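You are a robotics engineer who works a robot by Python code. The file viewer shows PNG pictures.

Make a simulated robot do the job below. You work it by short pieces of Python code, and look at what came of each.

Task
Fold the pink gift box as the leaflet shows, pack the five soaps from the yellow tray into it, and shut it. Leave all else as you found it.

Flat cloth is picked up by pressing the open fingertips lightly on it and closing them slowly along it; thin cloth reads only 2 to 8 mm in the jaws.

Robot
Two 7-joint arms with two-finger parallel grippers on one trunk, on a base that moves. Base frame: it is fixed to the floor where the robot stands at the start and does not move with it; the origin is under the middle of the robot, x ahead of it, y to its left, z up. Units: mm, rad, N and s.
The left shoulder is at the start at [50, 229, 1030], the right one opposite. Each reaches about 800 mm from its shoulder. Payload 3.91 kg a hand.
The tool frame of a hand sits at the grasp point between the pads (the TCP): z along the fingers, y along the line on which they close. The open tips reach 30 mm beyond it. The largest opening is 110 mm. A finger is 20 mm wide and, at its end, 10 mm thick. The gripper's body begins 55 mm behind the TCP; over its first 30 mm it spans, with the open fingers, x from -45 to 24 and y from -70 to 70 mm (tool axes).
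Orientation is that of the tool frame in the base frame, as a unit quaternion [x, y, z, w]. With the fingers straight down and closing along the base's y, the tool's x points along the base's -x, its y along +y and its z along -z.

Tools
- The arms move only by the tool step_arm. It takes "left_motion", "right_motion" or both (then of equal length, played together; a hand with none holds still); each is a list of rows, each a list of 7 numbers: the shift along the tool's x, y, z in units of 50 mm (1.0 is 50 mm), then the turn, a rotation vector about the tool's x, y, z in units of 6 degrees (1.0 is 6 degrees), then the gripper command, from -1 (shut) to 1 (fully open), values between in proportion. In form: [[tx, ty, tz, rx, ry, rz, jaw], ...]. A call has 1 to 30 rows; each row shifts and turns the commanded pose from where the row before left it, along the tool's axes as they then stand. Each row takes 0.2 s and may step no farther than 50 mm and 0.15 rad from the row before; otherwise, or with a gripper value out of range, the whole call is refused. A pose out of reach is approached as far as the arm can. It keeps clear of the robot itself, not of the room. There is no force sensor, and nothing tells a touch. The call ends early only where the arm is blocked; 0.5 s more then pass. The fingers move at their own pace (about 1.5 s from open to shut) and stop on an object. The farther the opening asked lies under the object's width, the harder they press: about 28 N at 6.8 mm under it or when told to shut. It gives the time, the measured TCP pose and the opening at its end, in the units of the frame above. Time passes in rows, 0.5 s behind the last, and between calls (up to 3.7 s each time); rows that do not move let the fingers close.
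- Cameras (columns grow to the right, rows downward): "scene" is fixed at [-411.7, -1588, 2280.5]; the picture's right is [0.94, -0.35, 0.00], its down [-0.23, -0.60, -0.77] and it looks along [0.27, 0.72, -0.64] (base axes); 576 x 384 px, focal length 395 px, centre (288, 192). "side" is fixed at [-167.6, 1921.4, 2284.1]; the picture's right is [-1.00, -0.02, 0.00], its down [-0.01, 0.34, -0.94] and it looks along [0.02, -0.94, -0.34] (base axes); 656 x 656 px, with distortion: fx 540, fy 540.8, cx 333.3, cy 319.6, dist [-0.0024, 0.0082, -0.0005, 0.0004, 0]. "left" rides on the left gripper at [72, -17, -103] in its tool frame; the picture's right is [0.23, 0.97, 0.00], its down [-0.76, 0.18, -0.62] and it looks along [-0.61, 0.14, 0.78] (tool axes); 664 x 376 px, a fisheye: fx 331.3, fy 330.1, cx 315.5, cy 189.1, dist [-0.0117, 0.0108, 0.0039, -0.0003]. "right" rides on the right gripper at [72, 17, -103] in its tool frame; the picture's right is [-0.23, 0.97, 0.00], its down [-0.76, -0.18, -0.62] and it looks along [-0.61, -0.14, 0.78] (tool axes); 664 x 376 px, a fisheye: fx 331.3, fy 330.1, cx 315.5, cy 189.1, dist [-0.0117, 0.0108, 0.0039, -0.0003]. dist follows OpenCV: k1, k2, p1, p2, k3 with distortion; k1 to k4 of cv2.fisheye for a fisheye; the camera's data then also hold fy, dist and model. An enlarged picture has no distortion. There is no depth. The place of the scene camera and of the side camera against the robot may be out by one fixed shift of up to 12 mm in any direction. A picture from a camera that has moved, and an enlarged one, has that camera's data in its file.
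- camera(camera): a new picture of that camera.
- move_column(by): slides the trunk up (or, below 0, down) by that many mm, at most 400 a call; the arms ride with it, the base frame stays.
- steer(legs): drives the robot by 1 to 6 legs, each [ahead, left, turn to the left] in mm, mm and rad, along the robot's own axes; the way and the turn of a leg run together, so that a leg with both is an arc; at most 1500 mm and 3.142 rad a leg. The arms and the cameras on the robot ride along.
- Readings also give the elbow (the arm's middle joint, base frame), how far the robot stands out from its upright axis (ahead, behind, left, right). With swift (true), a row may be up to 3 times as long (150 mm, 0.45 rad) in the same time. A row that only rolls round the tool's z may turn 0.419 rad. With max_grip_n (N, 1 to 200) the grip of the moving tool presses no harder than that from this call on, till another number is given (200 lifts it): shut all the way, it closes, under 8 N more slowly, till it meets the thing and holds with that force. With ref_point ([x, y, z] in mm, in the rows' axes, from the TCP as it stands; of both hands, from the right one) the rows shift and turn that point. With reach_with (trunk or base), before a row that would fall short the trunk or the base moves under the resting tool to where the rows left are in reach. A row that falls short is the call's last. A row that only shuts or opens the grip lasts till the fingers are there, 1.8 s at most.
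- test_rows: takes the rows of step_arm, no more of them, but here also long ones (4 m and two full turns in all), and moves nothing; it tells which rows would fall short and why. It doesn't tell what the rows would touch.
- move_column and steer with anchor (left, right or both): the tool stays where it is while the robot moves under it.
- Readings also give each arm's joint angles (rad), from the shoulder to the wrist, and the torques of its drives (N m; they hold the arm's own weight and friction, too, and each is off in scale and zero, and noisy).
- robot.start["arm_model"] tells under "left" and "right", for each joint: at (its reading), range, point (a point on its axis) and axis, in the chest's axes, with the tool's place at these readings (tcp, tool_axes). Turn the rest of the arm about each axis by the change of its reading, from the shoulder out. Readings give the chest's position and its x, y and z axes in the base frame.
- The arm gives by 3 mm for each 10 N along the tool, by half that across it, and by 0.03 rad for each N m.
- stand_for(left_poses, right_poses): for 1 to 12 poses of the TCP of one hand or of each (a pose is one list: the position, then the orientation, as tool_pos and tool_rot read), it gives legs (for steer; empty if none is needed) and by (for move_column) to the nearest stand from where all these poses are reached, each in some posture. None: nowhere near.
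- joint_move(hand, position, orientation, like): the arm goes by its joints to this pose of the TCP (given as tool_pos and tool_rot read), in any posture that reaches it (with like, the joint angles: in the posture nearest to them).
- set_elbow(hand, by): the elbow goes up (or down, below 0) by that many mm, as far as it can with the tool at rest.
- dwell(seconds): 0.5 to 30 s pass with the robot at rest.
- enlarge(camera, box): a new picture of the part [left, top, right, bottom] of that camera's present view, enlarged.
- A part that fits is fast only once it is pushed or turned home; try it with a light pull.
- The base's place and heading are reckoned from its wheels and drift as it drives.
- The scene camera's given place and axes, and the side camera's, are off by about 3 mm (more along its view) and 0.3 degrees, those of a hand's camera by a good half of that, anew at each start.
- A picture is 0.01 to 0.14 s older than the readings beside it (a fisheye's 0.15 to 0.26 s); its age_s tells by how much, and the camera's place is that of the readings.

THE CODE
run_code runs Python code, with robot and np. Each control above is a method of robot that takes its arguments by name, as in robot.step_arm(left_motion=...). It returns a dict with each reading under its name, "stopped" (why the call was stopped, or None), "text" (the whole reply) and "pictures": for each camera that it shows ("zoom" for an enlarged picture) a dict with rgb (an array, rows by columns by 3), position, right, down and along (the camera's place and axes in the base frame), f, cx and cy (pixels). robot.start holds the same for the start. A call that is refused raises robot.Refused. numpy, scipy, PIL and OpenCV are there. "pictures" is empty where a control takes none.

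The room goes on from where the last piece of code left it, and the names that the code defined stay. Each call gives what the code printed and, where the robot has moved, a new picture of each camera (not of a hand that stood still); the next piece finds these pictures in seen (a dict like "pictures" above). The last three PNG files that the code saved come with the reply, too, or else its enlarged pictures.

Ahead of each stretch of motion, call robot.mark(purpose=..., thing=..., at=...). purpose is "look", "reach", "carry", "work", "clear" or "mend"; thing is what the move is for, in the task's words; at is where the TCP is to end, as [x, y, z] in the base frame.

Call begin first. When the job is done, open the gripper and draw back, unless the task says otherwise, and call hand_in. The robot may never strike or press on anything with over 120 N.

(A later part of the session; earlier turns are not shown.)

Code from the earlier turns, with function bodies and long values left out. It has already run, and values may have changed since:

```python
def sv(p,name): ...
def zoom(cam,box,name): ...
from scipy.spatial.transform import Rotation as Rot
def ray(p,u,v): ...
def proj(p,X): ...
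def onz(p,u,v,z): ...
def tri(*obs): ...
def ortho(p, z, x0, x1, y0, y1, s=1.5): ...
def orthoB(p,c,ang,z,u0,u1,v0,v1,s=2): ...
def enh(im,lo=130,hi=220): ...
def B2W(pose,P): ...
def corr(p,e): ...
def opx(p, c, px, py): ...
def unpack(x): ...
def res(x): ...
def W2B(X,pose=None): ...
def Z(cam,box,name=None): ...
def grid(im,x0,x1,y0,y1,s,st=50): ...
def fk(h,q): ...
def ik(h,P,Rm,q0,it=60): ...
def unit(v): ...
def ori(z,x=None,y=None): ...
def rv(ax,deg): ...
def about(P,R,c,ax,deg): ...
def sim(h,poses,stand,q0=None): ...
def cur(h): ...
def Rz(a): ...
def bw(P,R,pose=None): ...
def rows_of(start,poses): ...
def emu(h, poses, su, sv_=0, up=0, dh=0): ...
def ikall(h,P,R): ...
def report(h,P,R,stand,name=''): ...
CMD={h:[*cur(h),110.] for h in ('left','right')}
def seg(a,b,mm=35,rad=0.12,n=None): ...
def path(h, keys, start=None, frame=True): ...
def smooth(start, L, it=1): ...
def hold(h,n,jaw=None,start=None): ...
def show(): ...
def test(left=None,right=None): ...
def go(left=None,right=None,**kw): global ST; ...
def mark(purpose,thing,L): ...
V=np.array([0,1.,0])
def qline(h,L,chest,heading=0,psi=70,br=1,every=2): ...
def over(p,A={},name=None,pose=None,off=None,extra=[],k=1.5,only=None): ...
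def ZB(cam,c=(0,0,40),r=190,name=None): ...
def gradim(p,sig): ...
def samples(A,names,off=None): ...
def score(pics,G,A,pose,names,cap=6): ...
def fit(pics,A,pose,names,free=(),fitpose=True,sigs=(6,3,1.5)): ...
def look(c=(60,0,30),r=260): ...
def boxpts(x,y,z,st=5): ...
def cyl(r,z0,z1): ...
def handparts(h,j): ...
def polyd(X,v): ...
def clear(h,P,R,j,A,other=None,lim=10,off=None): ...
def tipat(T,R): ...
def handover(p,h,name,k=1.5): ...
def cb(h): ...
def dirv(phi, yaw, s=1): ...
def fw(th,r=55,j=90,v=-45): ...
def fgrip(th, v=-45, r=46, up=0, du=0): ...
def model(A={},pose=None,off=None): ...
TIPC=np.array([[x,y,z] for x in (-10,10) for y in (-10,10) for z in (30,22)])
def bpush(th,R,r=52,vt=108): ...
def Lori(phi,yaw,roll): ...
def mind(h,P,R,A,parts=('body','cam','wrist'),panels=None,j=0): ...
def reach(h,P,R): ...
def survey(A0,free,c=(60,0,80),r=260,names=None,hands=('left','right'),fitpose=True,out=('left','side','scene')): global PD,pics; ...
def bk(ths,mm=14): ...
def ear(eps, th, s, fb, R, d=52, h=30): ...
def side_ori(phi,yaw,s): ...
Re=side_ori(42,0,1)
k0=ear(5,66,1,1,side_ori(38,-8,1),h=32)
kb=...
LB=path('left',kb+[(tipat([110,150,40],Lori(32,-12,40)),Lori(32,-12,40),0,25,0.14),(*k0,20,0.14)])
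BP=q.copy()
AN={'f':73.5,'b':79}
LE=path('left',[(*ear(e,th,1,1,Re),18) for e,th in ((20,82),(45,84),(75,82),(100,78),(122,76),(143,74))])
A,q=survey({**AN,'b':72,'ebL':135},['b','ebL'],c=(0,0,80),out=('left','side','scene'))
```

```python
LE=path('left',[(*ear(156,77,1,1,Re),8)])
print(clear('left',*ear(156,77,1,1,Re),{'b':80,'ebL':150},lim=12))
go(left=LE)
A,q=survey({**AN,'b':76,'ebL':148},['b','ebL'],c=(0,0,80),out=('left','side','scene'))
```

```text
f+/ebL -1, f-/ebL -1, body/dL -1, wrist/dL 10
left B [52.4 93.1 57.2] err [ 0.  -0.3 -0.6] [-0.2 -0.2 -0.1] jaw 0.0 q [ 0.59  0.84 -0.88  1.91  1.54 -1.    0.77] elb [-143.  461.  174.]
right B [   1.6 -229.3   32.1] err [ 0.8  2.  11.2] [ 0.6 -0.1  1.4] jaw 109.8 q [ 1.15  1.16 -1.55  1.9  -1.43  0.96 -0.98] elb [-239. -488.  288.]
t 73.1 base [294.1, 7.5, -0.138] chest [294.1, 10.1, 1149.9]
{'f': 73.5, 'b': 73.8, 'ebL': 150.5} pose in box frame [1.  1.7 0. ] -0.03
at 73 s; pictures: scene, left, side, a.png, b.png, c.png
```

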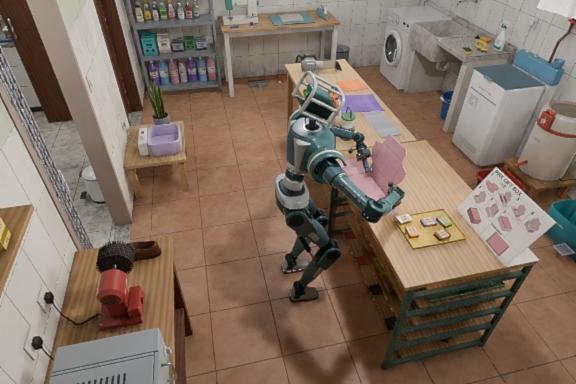

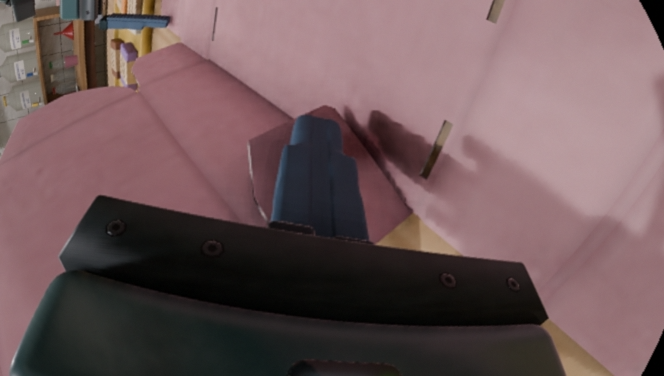

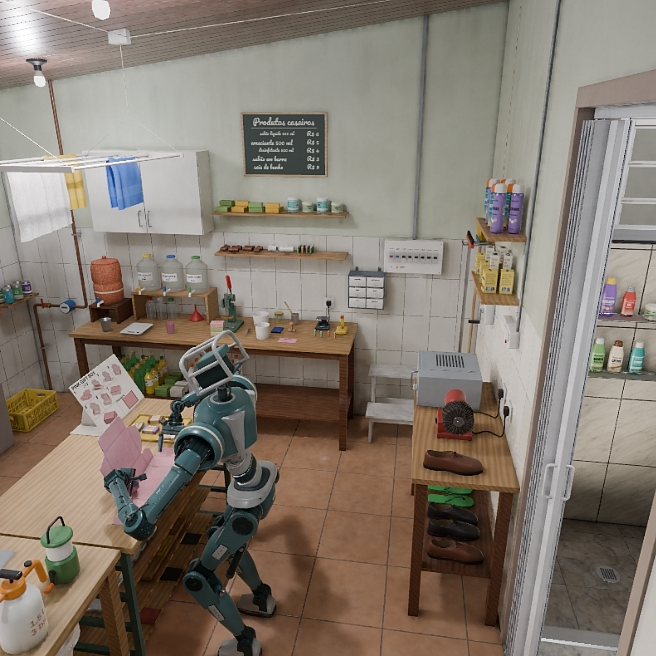

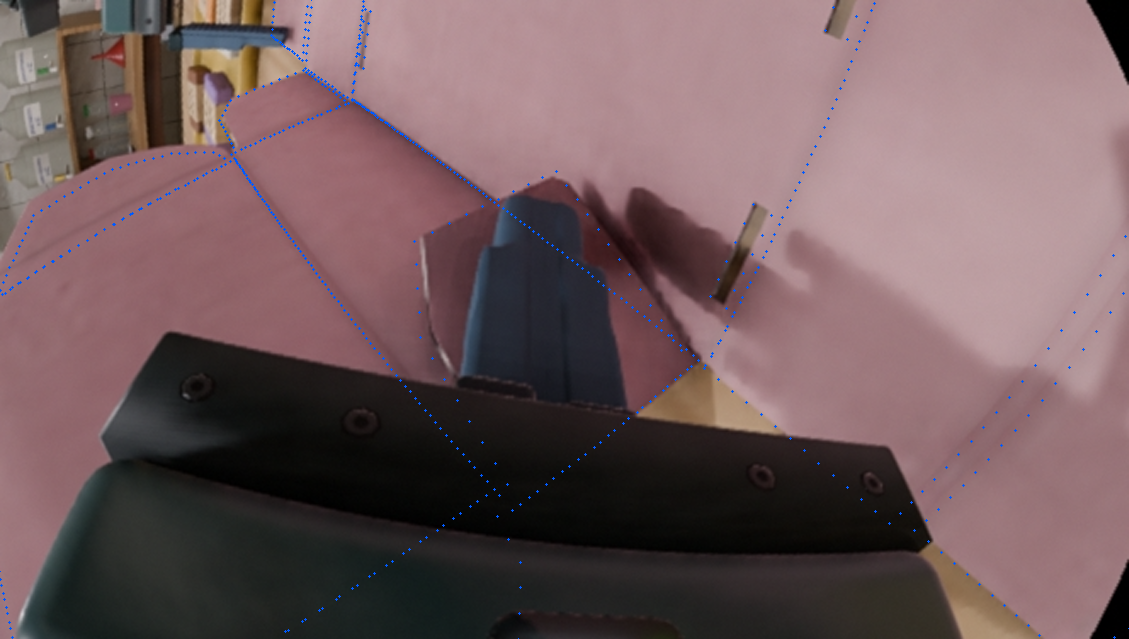

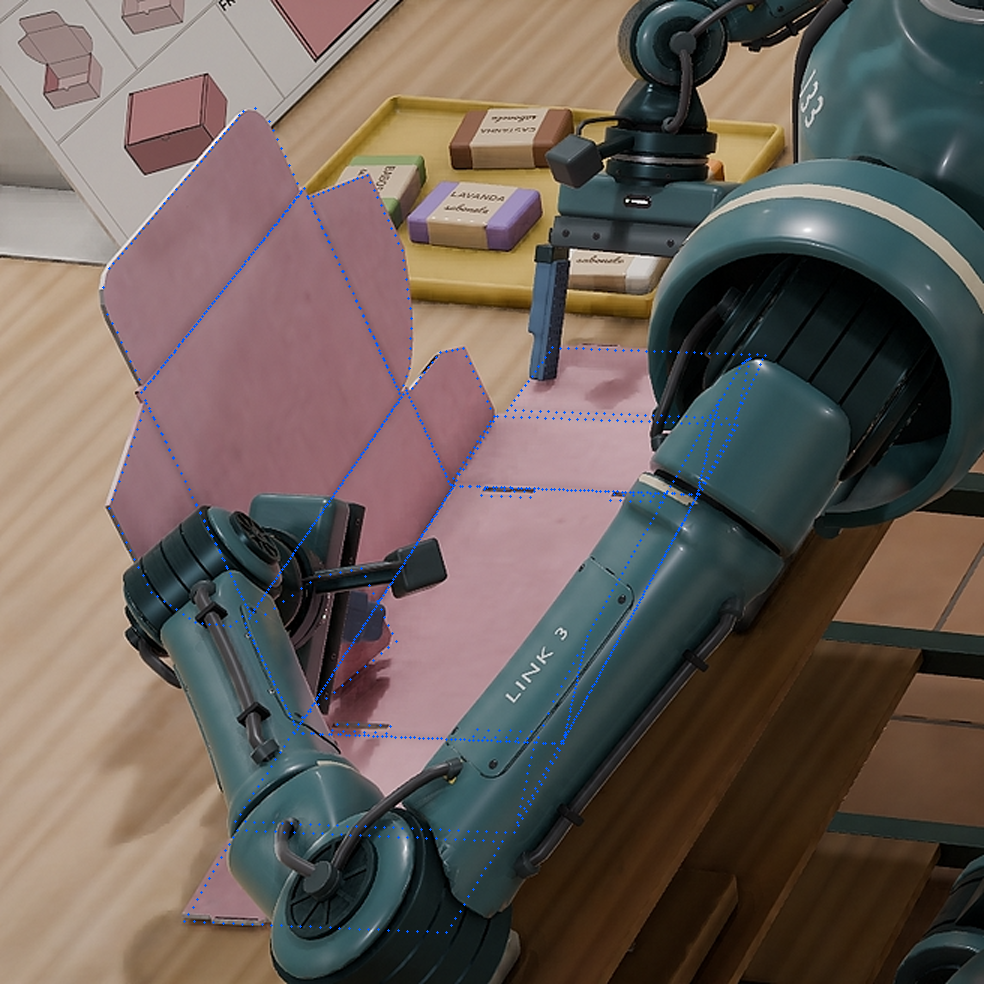

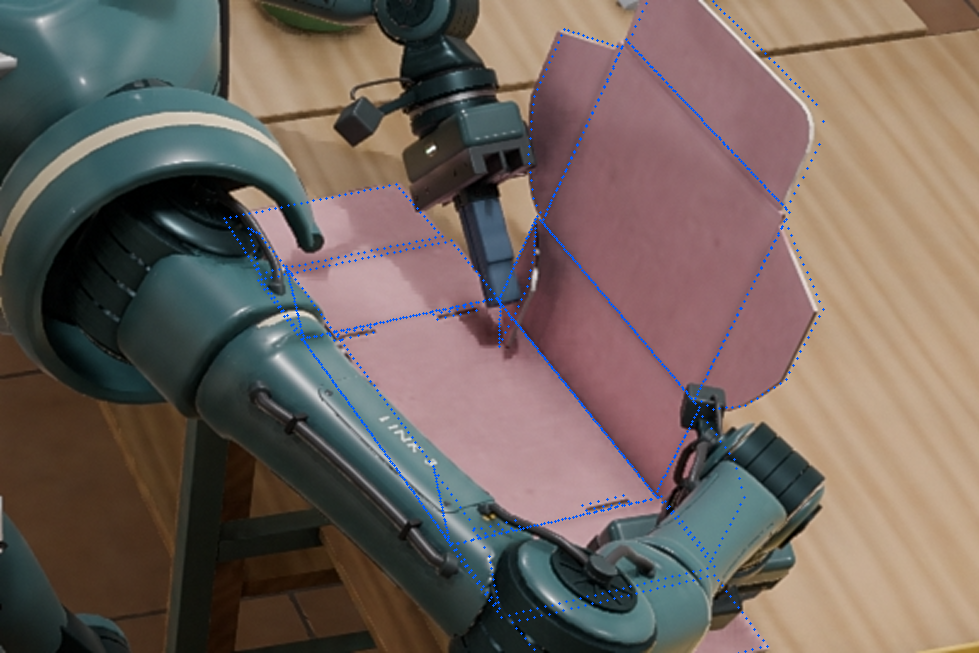

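```python
ST=robot.dwell(seconds=3)
Ref=side_ori(40,4,1)
kf=ear(-4,70,1,-1,Ref,d=50,h=28)
LB=path('left',[(*ear(120,78,1,1,Re),22),(*ear(85,79,1,1,Re),25),(tipat([-10,185,42],Re),Re,0,35),(tipat([-70,212,36],Ref),Ref,0,35),(tipat([-112,200,32],Ref),Ref,0,30),(*kf,20)])
LB=smooth(CMD['left'],LB,1)
for P,R,j in LB: print(W2B(P)[0].round(),clear('left',W2B(P)[0],Rz(-BP[2])@R,0,{'b':79,'ebL':80,'f':73},lim=8))
LE=path('left',[(*ear(e,th,1,-1,Re),18) for e,th in ((20,76),(45,78),(75,77),(100,74),(125,72),(154,71))],start=LB[-1])
if test(left=LB+LE):
    mark('reach','pink gift box, left front ear',LB); go(left=LB)
A,q=survey({**AN,'ebL':80},['b','ebL','f'],c=(0,0,80),out=('left','side','scene'))
```

```text
[ 43. 107.  60.] f+/ebL -1, f-/ebL -1, body/dL 8
[ 35. 120.  61.] f+/ebL -1, f-/ebL -1
[ 33. 135.  61.] f+/ebL -1, f-/ebL -1
[ 29. 151.  61.] f+/ebL 2, f-/ebL -1
[ 18. 169.  61.] 
[  4. 188.  62.] 
[-14. 206.  61.] 
[-41. 221.  59.] 
[-69. 230.  56.] 
[-93. 229.  53.] 
[-107.  220.   50.] f-/efL 7
[-109.  204.   46.] f-/efL 6
[-105.  186.   41.] f+/efL 3, f-/efL -1
test left 25 / 1 every row is in reach
left B [-105.7  186.6   40.5] err [-0.8  0.8 -0.2] [-0.2 -0.   0.1] jaw 0.0 q [-0.03  1.46 -0.76  2.36  1.7  -0.44  0.49] elb [-255.  559.  297.]
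right B [   1.6 -229.3   32.1] err [ 0.8  2.  11.2] [ 0.6 -0.1  1.2] jaw 109.8 q [ 1.15  1.16 -1.55  1.9  -1.43  0.96 -0.98] elb [-239. -488.  288.]
t 79.6 base [294.1, 7.5, -0.138] chest [294.1, 10.2, 1149.9]
{'f': 72.2, 'b': 68.3, 'ebL': 85.8} pose in box frame [0.8 2.2 0. ] -0.42
at 80 s; pictures: scene, left, side, a.png, b.png, c.png
```

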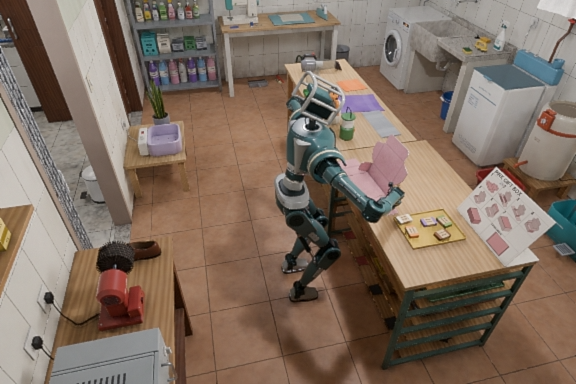

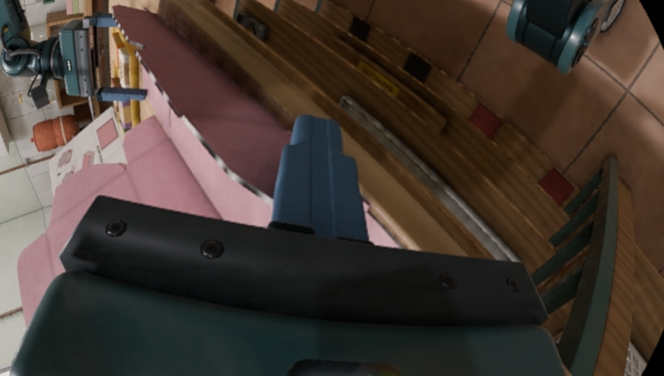

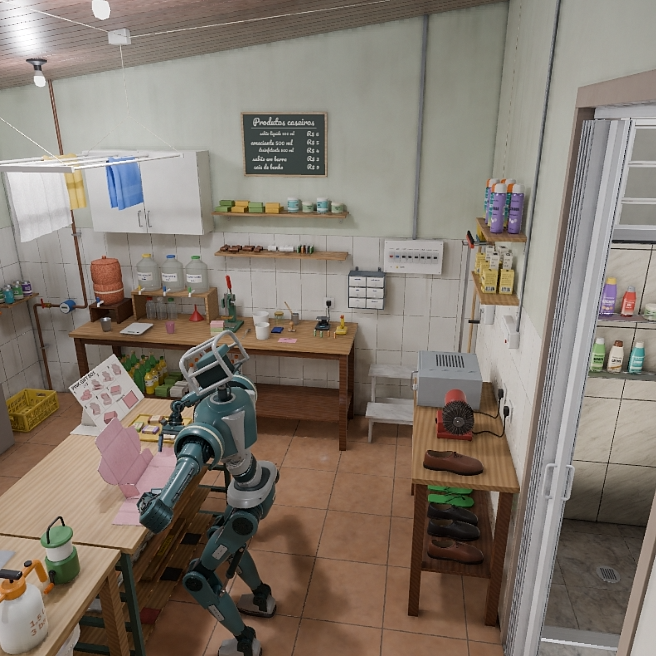

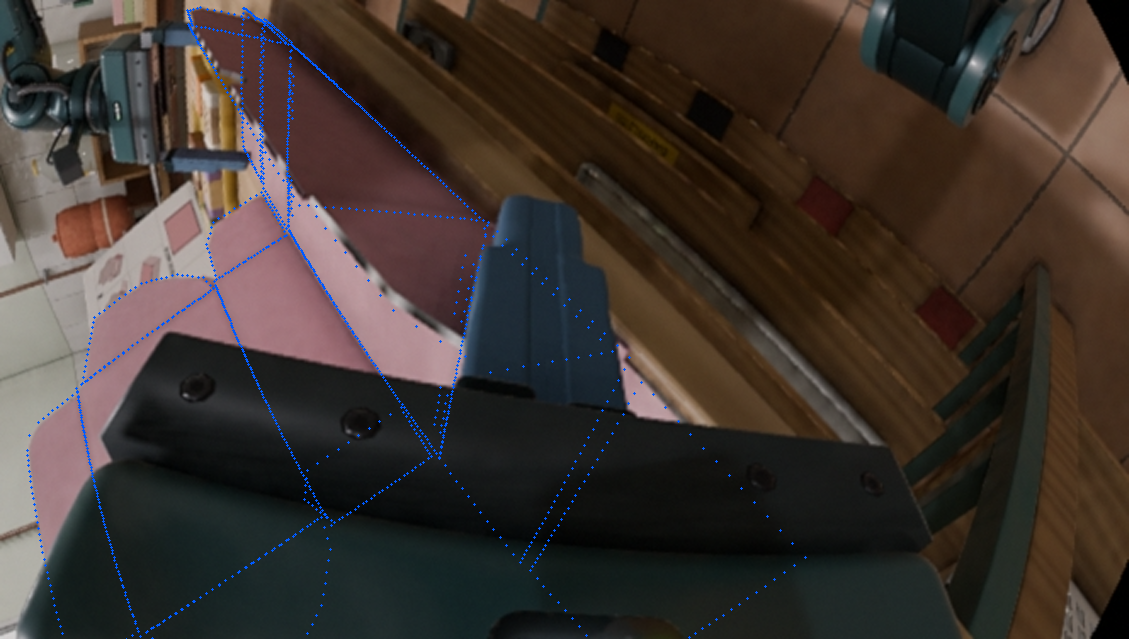

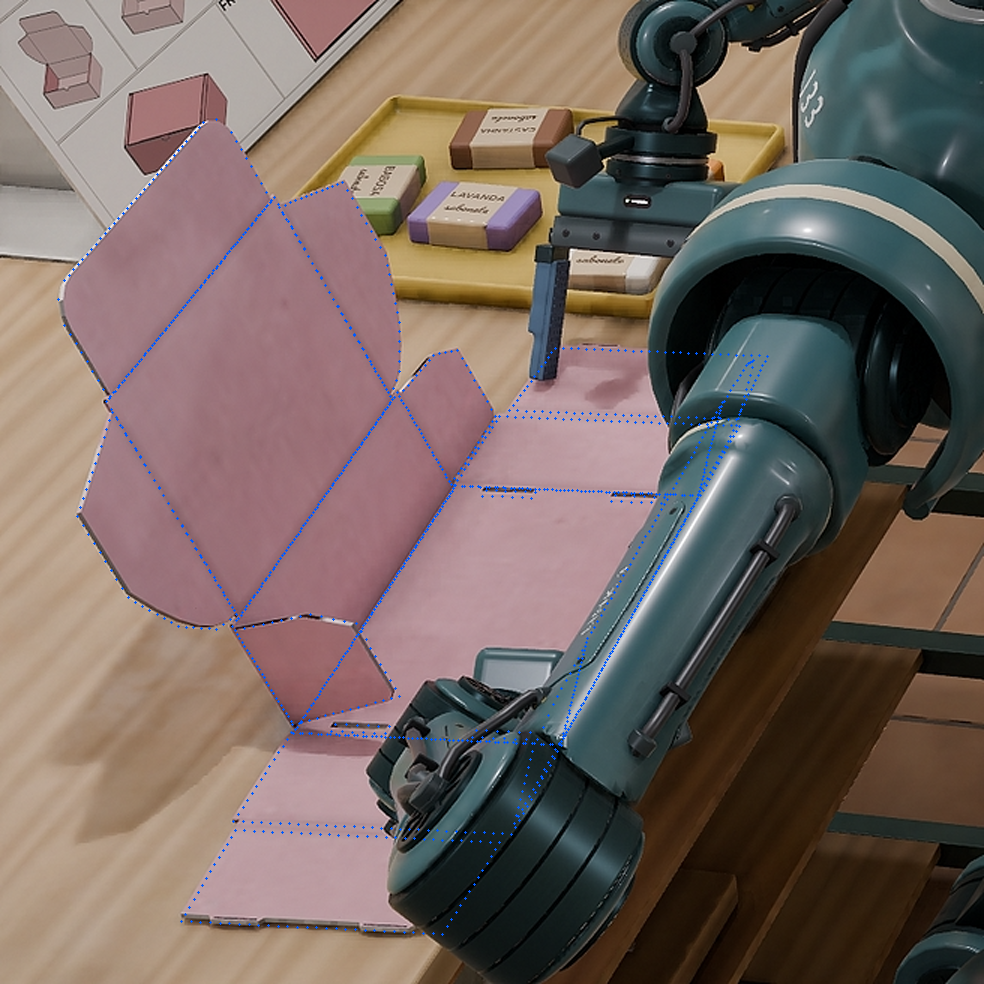

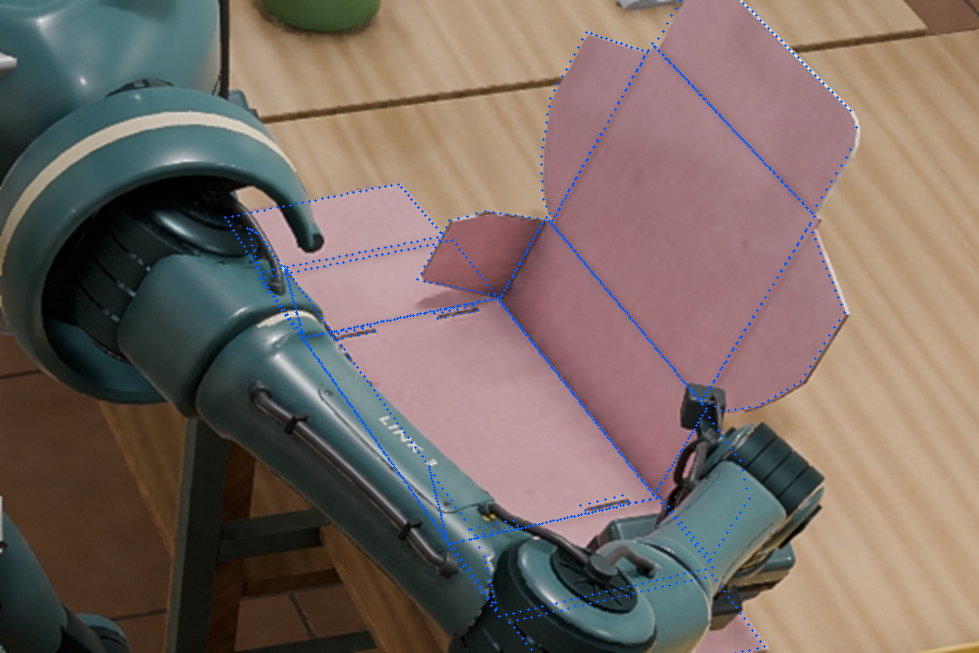

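```python
BP=q.copy(); AN.update(ebL=85,b=68,f=72)
LE=path('left',[(*ear(e,th,1,-1,Re),18) for e,th in ((20,76),(45,78),(75,77),(100,74),(125,72),(153,71))])
for e in (100,125,153): print(clear('left',*ear(e,71,1,-1,Re),{**AN,'efL':min(e,150)},lim=12))
if test(left=LE):
    mark('work','pink gift box, left front ear',LE); go(left=LE); ST=robot.dwell(seconds=2.5)
A,q=survey({**AN,'efL':145},['b','ebL','f','efL'],c=(0,0,80),out=('left','side','scene'))
```

```text
f+/efL 6, f-/efL -0
f+/efL 4, f-/efL -0
f+/efL -1, f-/efL -1
test left 12 / 1 every row is in reach
left B [-53.6  94.3  61.2] err [ 1.3 -0.5  0.6] [ 0.2 -0.2  0.1] jaw 0.0 q [ 0.34  0.99 -0.83  2.27  1.33 -0.9   0.96] elb [-202.  495.  184.]
right B [   4.1 -232.2   33.4] err [ 2.4  1.4 12.5] [ 0.7 -0.1  0.1] jaw 109.8 q [ 1.14  1.16 -1.56  1.9  -1.44  0.94 -0.96] elb [-237. -494.  293.]
t 82.4 base [294.1, 7.5, -0.138] chest [293.8, 11.1, 1151.3]
{'f': 71.0, 'b': 68.0, 'ebL': 85.0, 'efL': 160.8} pose in box frame [ 3.  -2.3  0. ] -0.47
at 85 s; pictures: scene, left, side, a.png, b.png, c.png
```

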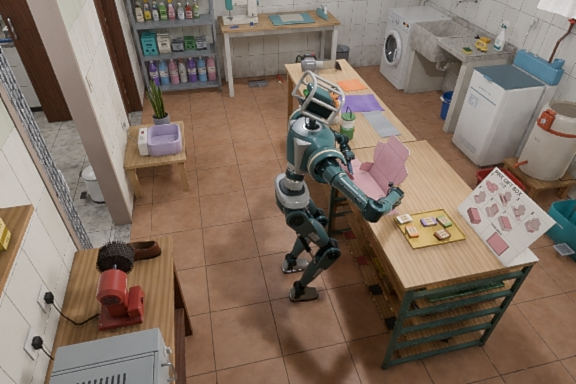

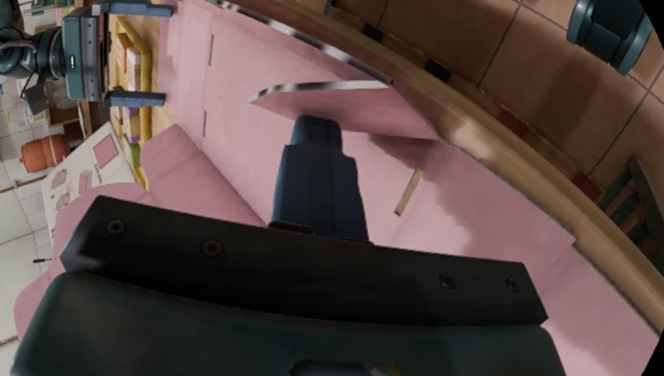

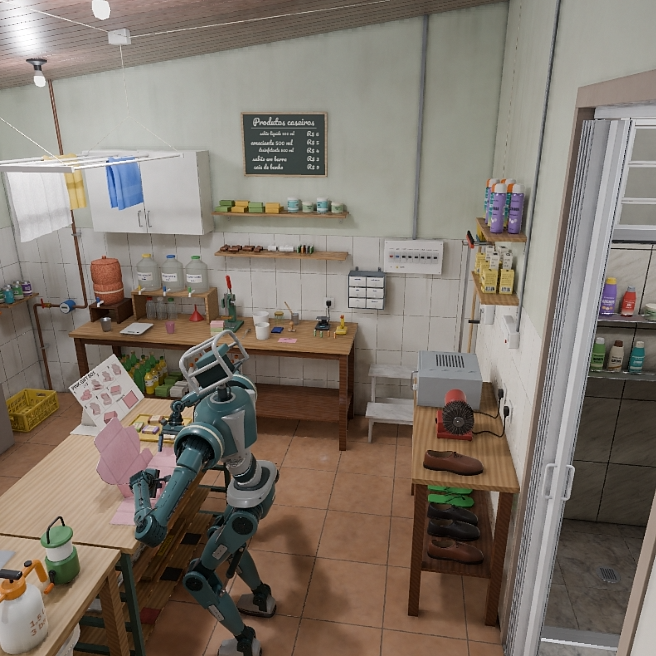

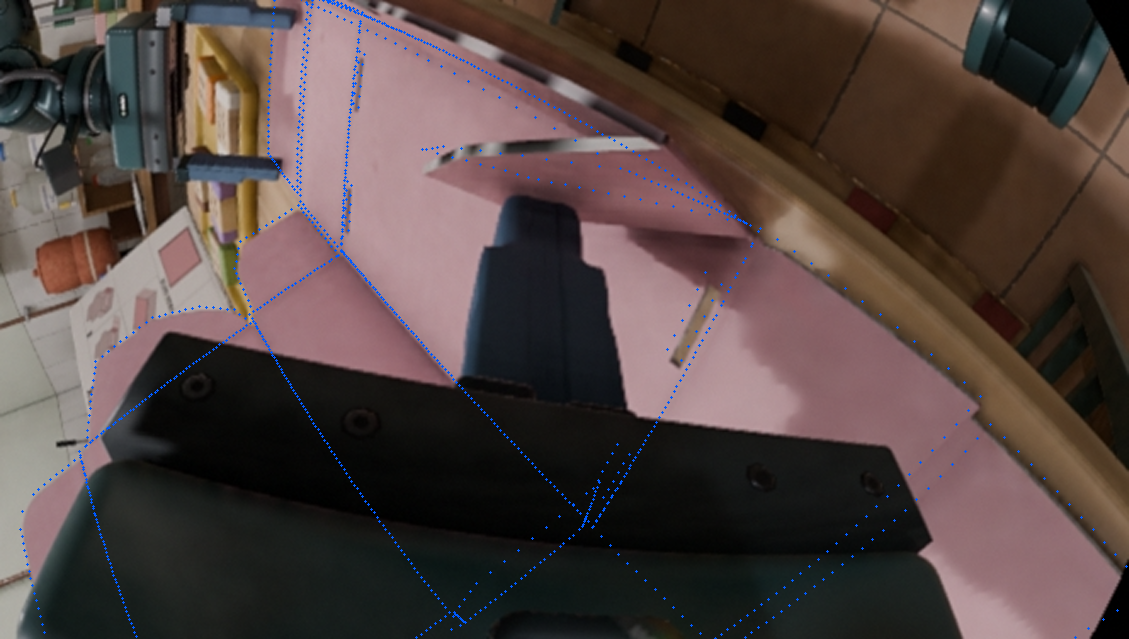

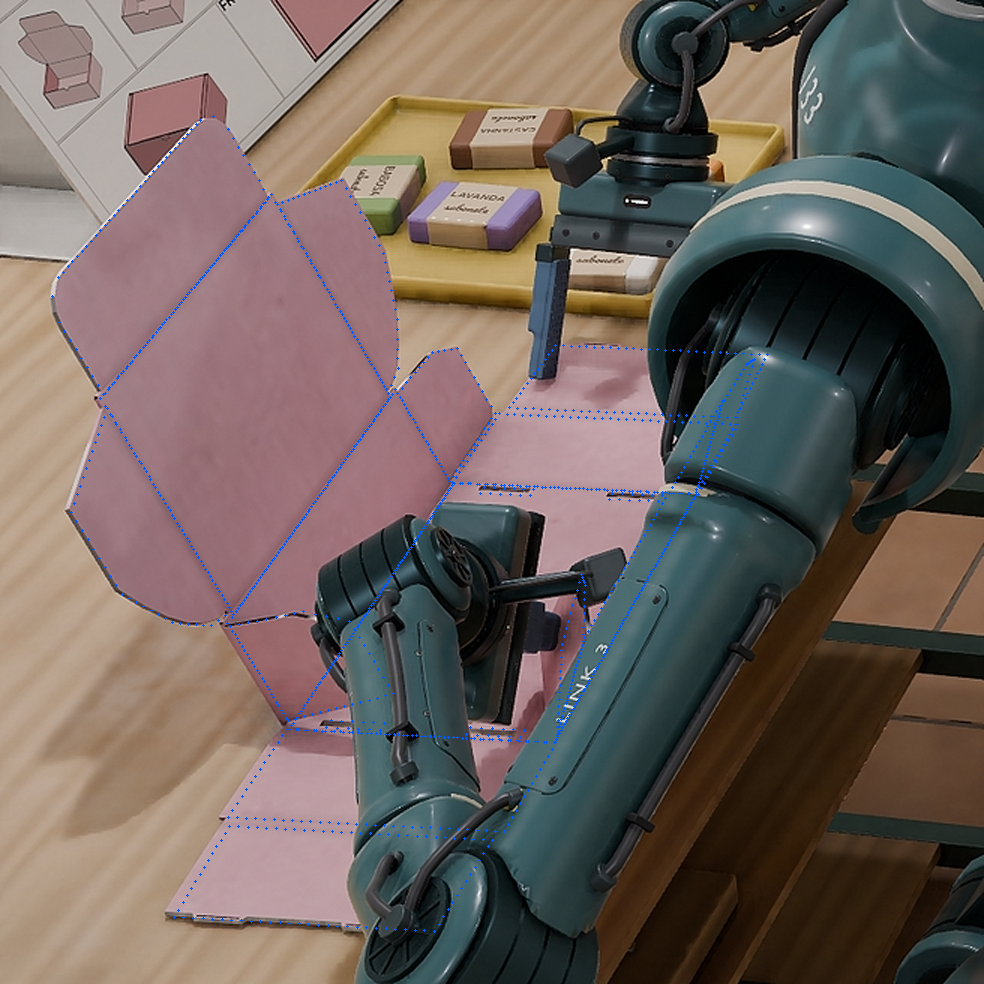

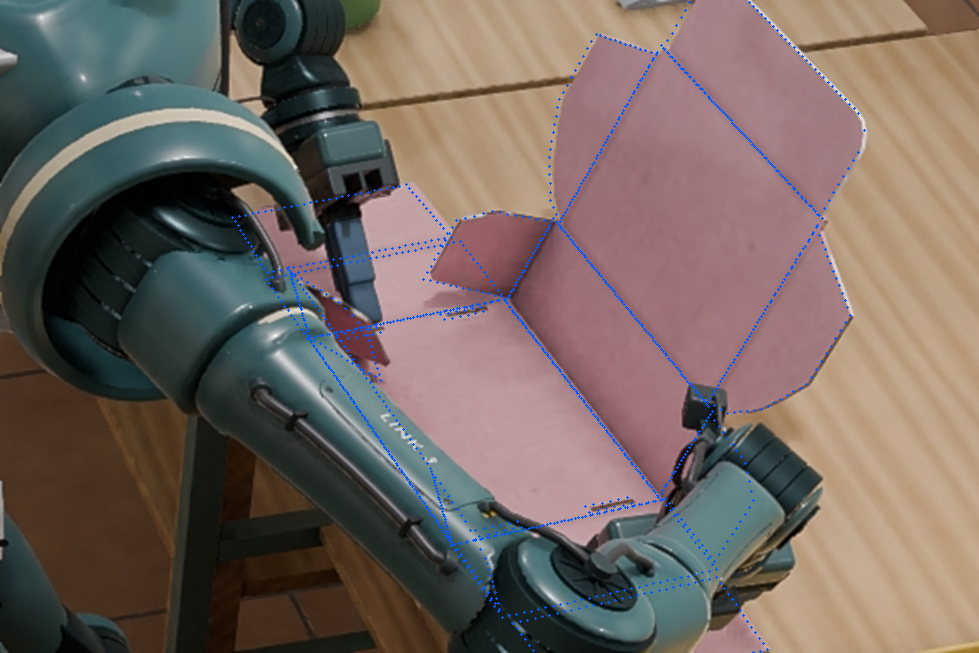

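```python
BP=q.copy()
def lgrip(th,v=15,r=44,up=0,du=0): return fgrip(th,v,r,up,du)
Pg_,Rg_=lgrip(72)
Rm=Re@Rot.from_rotvec(Rot.from_matrix(Re.T@Rg_).as_rotvec()*0.45).as_matrix()
LG=path('left',[(*ear(120,72,1,-1,Re),22),(*ear(90,72,1,-1,Re),25),(tipat([-40,135,105],Rm),Rm,20,35,0.14),(lgrip(72,r=128)[0]+[0,12,0],Rg_,50,35,0.14),(lgrip(72,r=56)[0],Rg_,44,22)])
LG=smooth(CMD['left'],LG,1)
for P,R,j in LG: print(W2B(P)[0].round(),clear('left',W2B(P)[0],Rz(-BP[2])@R,j,{**AN,'efL':85},lim=8))
if test(left=LG):
    mark('reach','pink gift box, front wall',LG); go(left=LG)
A,q=survey({**AN,'efL':85},['b','ebL','f','efL'],c=(0,0,80),out=('left','side','scene'))
```

```text
[-48. 108.  63.] f+/efL -1, f-/efL -1
[-40. 123.  65.] f+/efL -1, f-/efL -1
[-37. 138.  68.] f+/efL -1, f-/efL -1
[-37. 145.  76.] f+/efL 3, f-/efL -1
[-37. 145.  85.] f+/efL 5, f-/efL -1
[-37. 145.  95.] f+/efL 6, f-/efL -1
[-38. 146. 104.] f-/efL 4
[-38. 146. 114.] 
[-39. 146. 123.] 
[-41. 143. 130.] 
[-49. 132. 131.] 
[-58. 117. 130.] 
[-68. 102. 129.] 
[-78.  87. 128.] 
[-87.  72. 127.] 
[-97.  57. 125.] 
[-106.   42.  124.] 
[-112.   30.  119.] 
[-110.   24.  106.] 
[-105.   21.   89.] 
[-99.  18.  72.] 
[-94.  15.  55.] 
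test left 22 / 1 every row is in reach
left B [-92.9  14.8  54.9] err [ 0.9 -0.2  0.2] [ 0.1  0.  -0.1] jaw 43.9 q [ 1.31  0.22 -1.83  2.23  0.92 -1.66  0.56] elb [ -2. 275. 267.]
right B [   3.  -229.9   33.4] err [ 2.4  1.4 12.5] [ 0.6 -0.1  0.1] jaw 109.8 q [ 1.14  1.16 -1.56  1.9  -1.44  0.94 -0.96] elb [-235. -491.  289.]
t 89.9 base [294.1, 7.5, -0.138] chest [292.3, 10.9, 1152.4]
{'f': 63.8, 'b': 68.8, 'ebL': 83.9, 'efL': 86.3} pose in box frame [2.1 0.7 0. ] -0.7
at 90 s; pictures: scene, left, side, a.png, b.png, c.png
```

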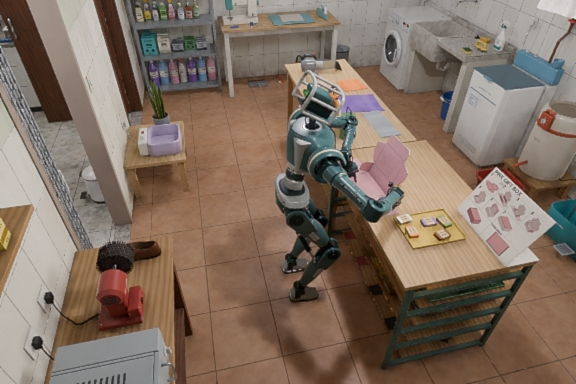

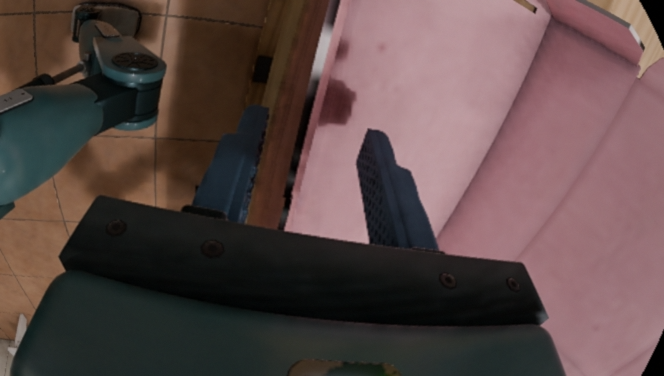

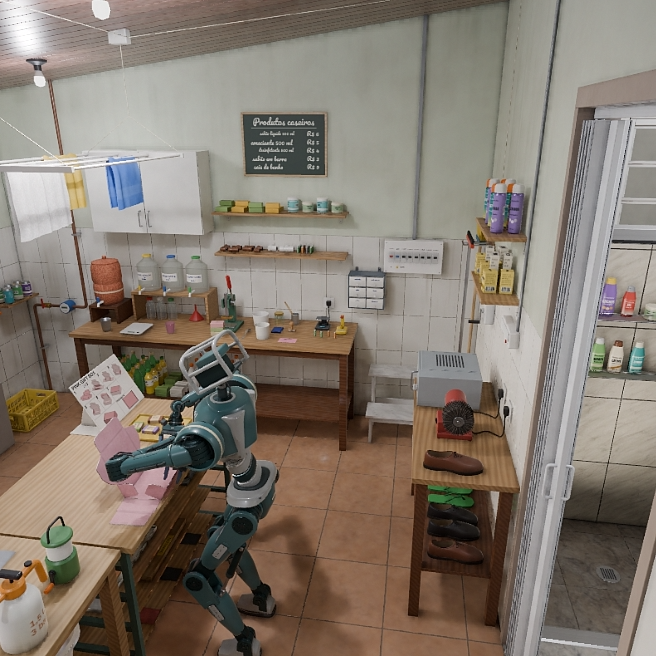

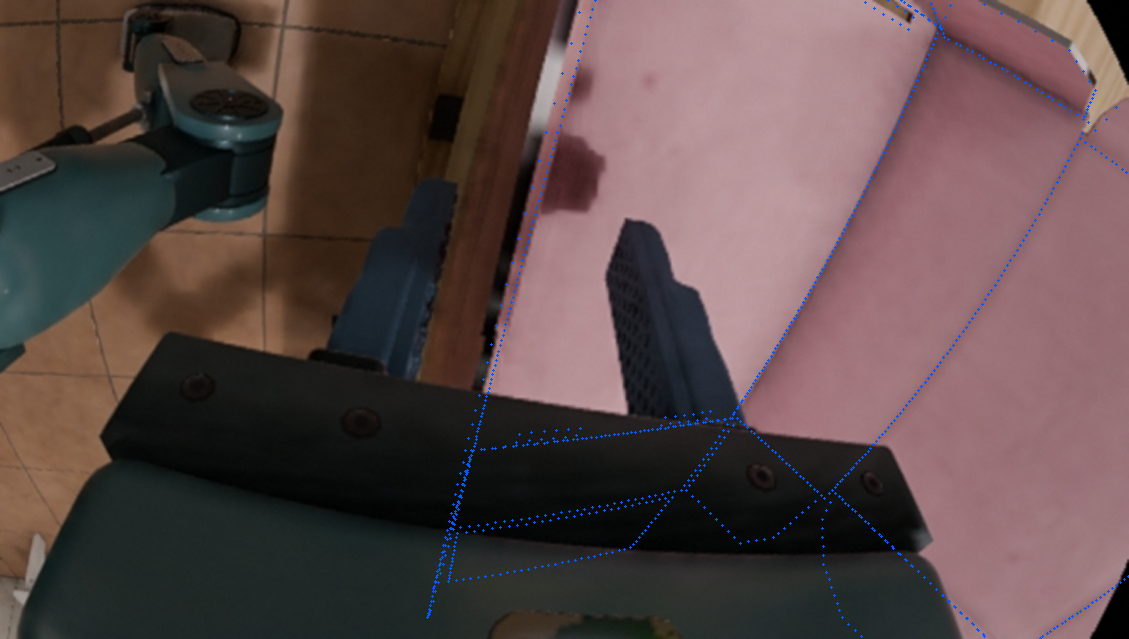

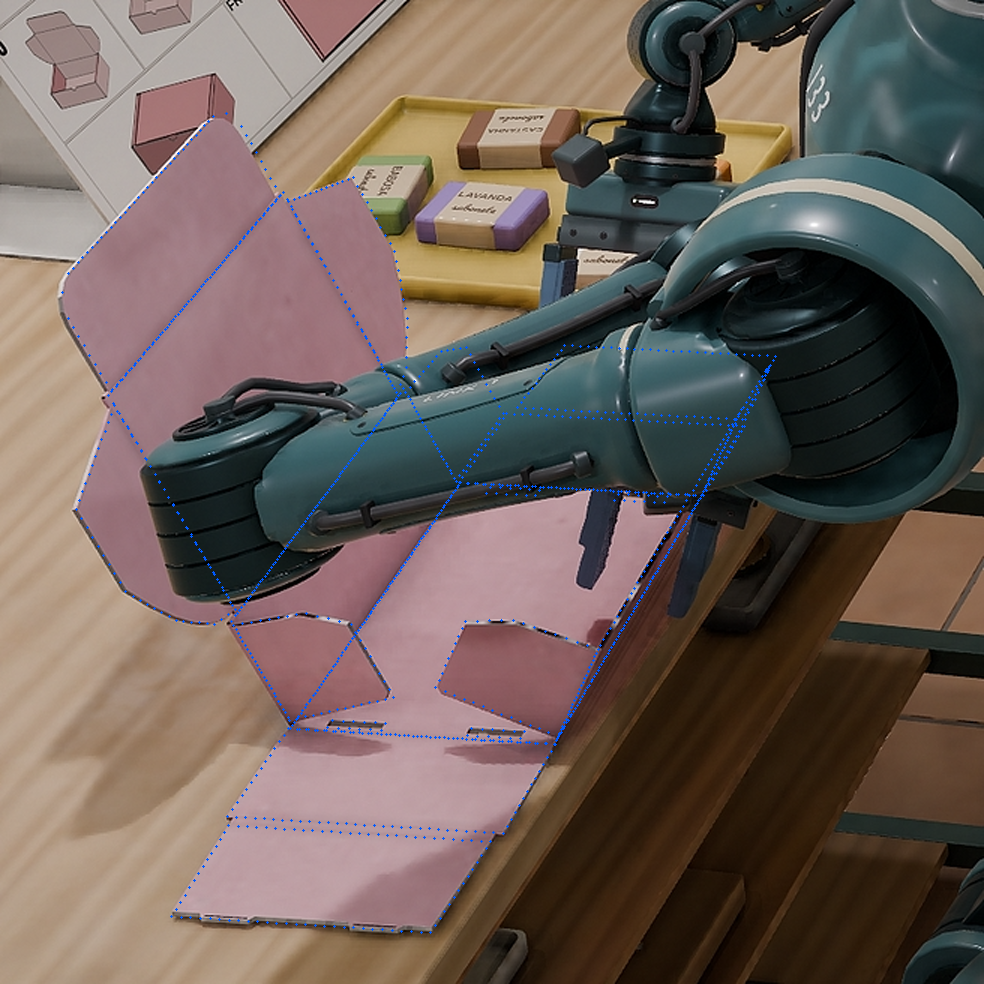

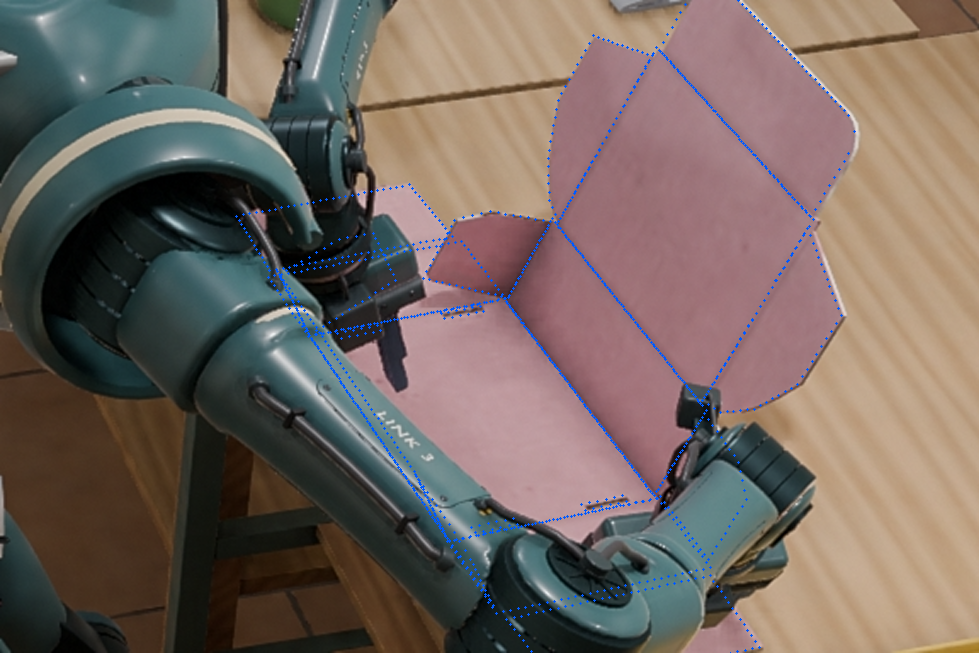

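```python
BP=q.copy(); AN.update(efL=86,ebL=84,b=68.5,f=72)
LC=path('left',[(*lgrip(72),16,6)]); LC+=hold('left',1,0,LC[-1])
Pr,Rr,_=cb('right')
r0=path('right',[(Pr+[0,0,32],Rr,100,14)])
x,y,hd=ST['robot x, y, heading']; c=np.array([x,y,0])+Rz(hd)@[402,20,0]; BPn=np.array([c[0],c[1],hd,801.0]); BPold=BP.copy()
BP=BPn
ReR=side_ori(42,0,-1); Rs0=side_ori(38,-8,-1)
RT=r0+path('right',[(tipat([75,-228,42],Rs0),Rs0,0,30,0.14),(tipat([122,-205,40],Rs0),Rs0,0,25),(*ear(-3,64,-1,1,Rs0,h=40),20)],start=r0[-1]); RT=smooth(CMD['right'],RT,1)
LM=hold('left',3,0,LC[-1])+path('left',[(*lgrip(72,up=1),0,5)],start=LC[-1])
RE=path('right',[(*ear(e,th,-1,1,ReR,h=h),18) for e,th,h in ((15,80,42),(40,85,40),(70,85,32),(100,82,25),(122,80,22),(144,79,22))],start=RT[-1])
for P,R,j in RT[8:]+RE: print(W2B(P)[0].round(),clear('right',W2B(P)[0],Rz(-BP[2])@R,j,{**AN,'b':75},other=(*lgrip(72),0),lim=8))
ok=test(left=LC+LM,right=RT+RE)
if ok:
    mark('reach','pink gift box, front wall',LC); go(left=LC)
    if 1<ST['left_gripper_width']<4.5:
        mark('reach','pink gift box, right back ear',RT); go(left=LM,right=RT)
A,q=survey({**AN},['b'],c=(0,0,80),out=('right','side','scene'))
```

```text
[  35. -248.   57.] 
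[  42. -248.   57.] 
[  50. -249.   58.] 
[  57. -250.   59.] 
[  64. -250.   59.] 
[  71. -251.   60.] 
[  80. -249.   60.] 
[  94. -244.   60.] 
[ 110. -236.   59.] 
[ 120. -227.   58.] 
[ 121. -215.   55.] 
[ 118. -202.   51.] 
[ 114. -189.   48.] 
[  99. -189.   55.] f+/ebR -1, f-/ebR -1
[  84. -190.   63.] f+/ebR -1, f-/ebR -1
[  70. -188.   63.] f+/ebR 6, f-/ebR 4
[  57. -185.   63.] 
[  46. -175.   60.] 
[  34. -165.   57.] 
[  31. -151.   55.] 
[  28. -137.   54.] 
[  29. -128.   53.] 
[  31. -119.   52.] 
[  36. -110.   51.] 
[  41. -101.   51.] 
test left 14 / 1 every row is in reach
test right 33 / 2 every row is in reach
left B [-117.6   -4.5   43.9] err [-0.5  0.   0.7] [-0.2 -0.4  0.3] jaw 2.8 q [ 1.3   0.23 -1.85  2.21  0.88 -1.63  0.55] elb [-60. 262. 264.]
right B [  -5.7 -242.7   33.4] err [ 2.4  1.6 12.5] [ 0.6 -0.1  0.1] jaw 109.8 q [ 1.14  1.16 -1.56  1.9  -1.44  0.94 -0.96] elb [-221. -523.  289.]
t 91.4 base [294.1, 7.5, -0.138] chest [292.4, 10.9, 1152.4]
left B [-90.5  14.9  44.3] err [-0.4 -0.1  0.1] [-0.  -0.3 -0.1] jaw 2.7 q [ 1.36  0.34 -1.87  2.22  0.89 -1.52  0.4 ] elb [-59. 296. 279.]
right B [ 112.6 -186.    47.6] err [-1.   2.5 -0.3] [-0.2  0.  -0.1] jaw 0.1 q [ 0.81  0.63 -0.8   1.19 -1.31  1.41 -2.94] elb [-155. -418.  183.]
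t 96.9 base [294.1, 7.5, -0.138] chest [295.8, 9.9, 1149.7]
{'f': 72.0, 'b': 68.7, 'ebL': 84.0, 'efL': 86.0} pose in box frame [-0.4 -0.4  0. ] -0.13
at 97 s; pictures: scene, right, left, side, a.png, b.png, c.png
```

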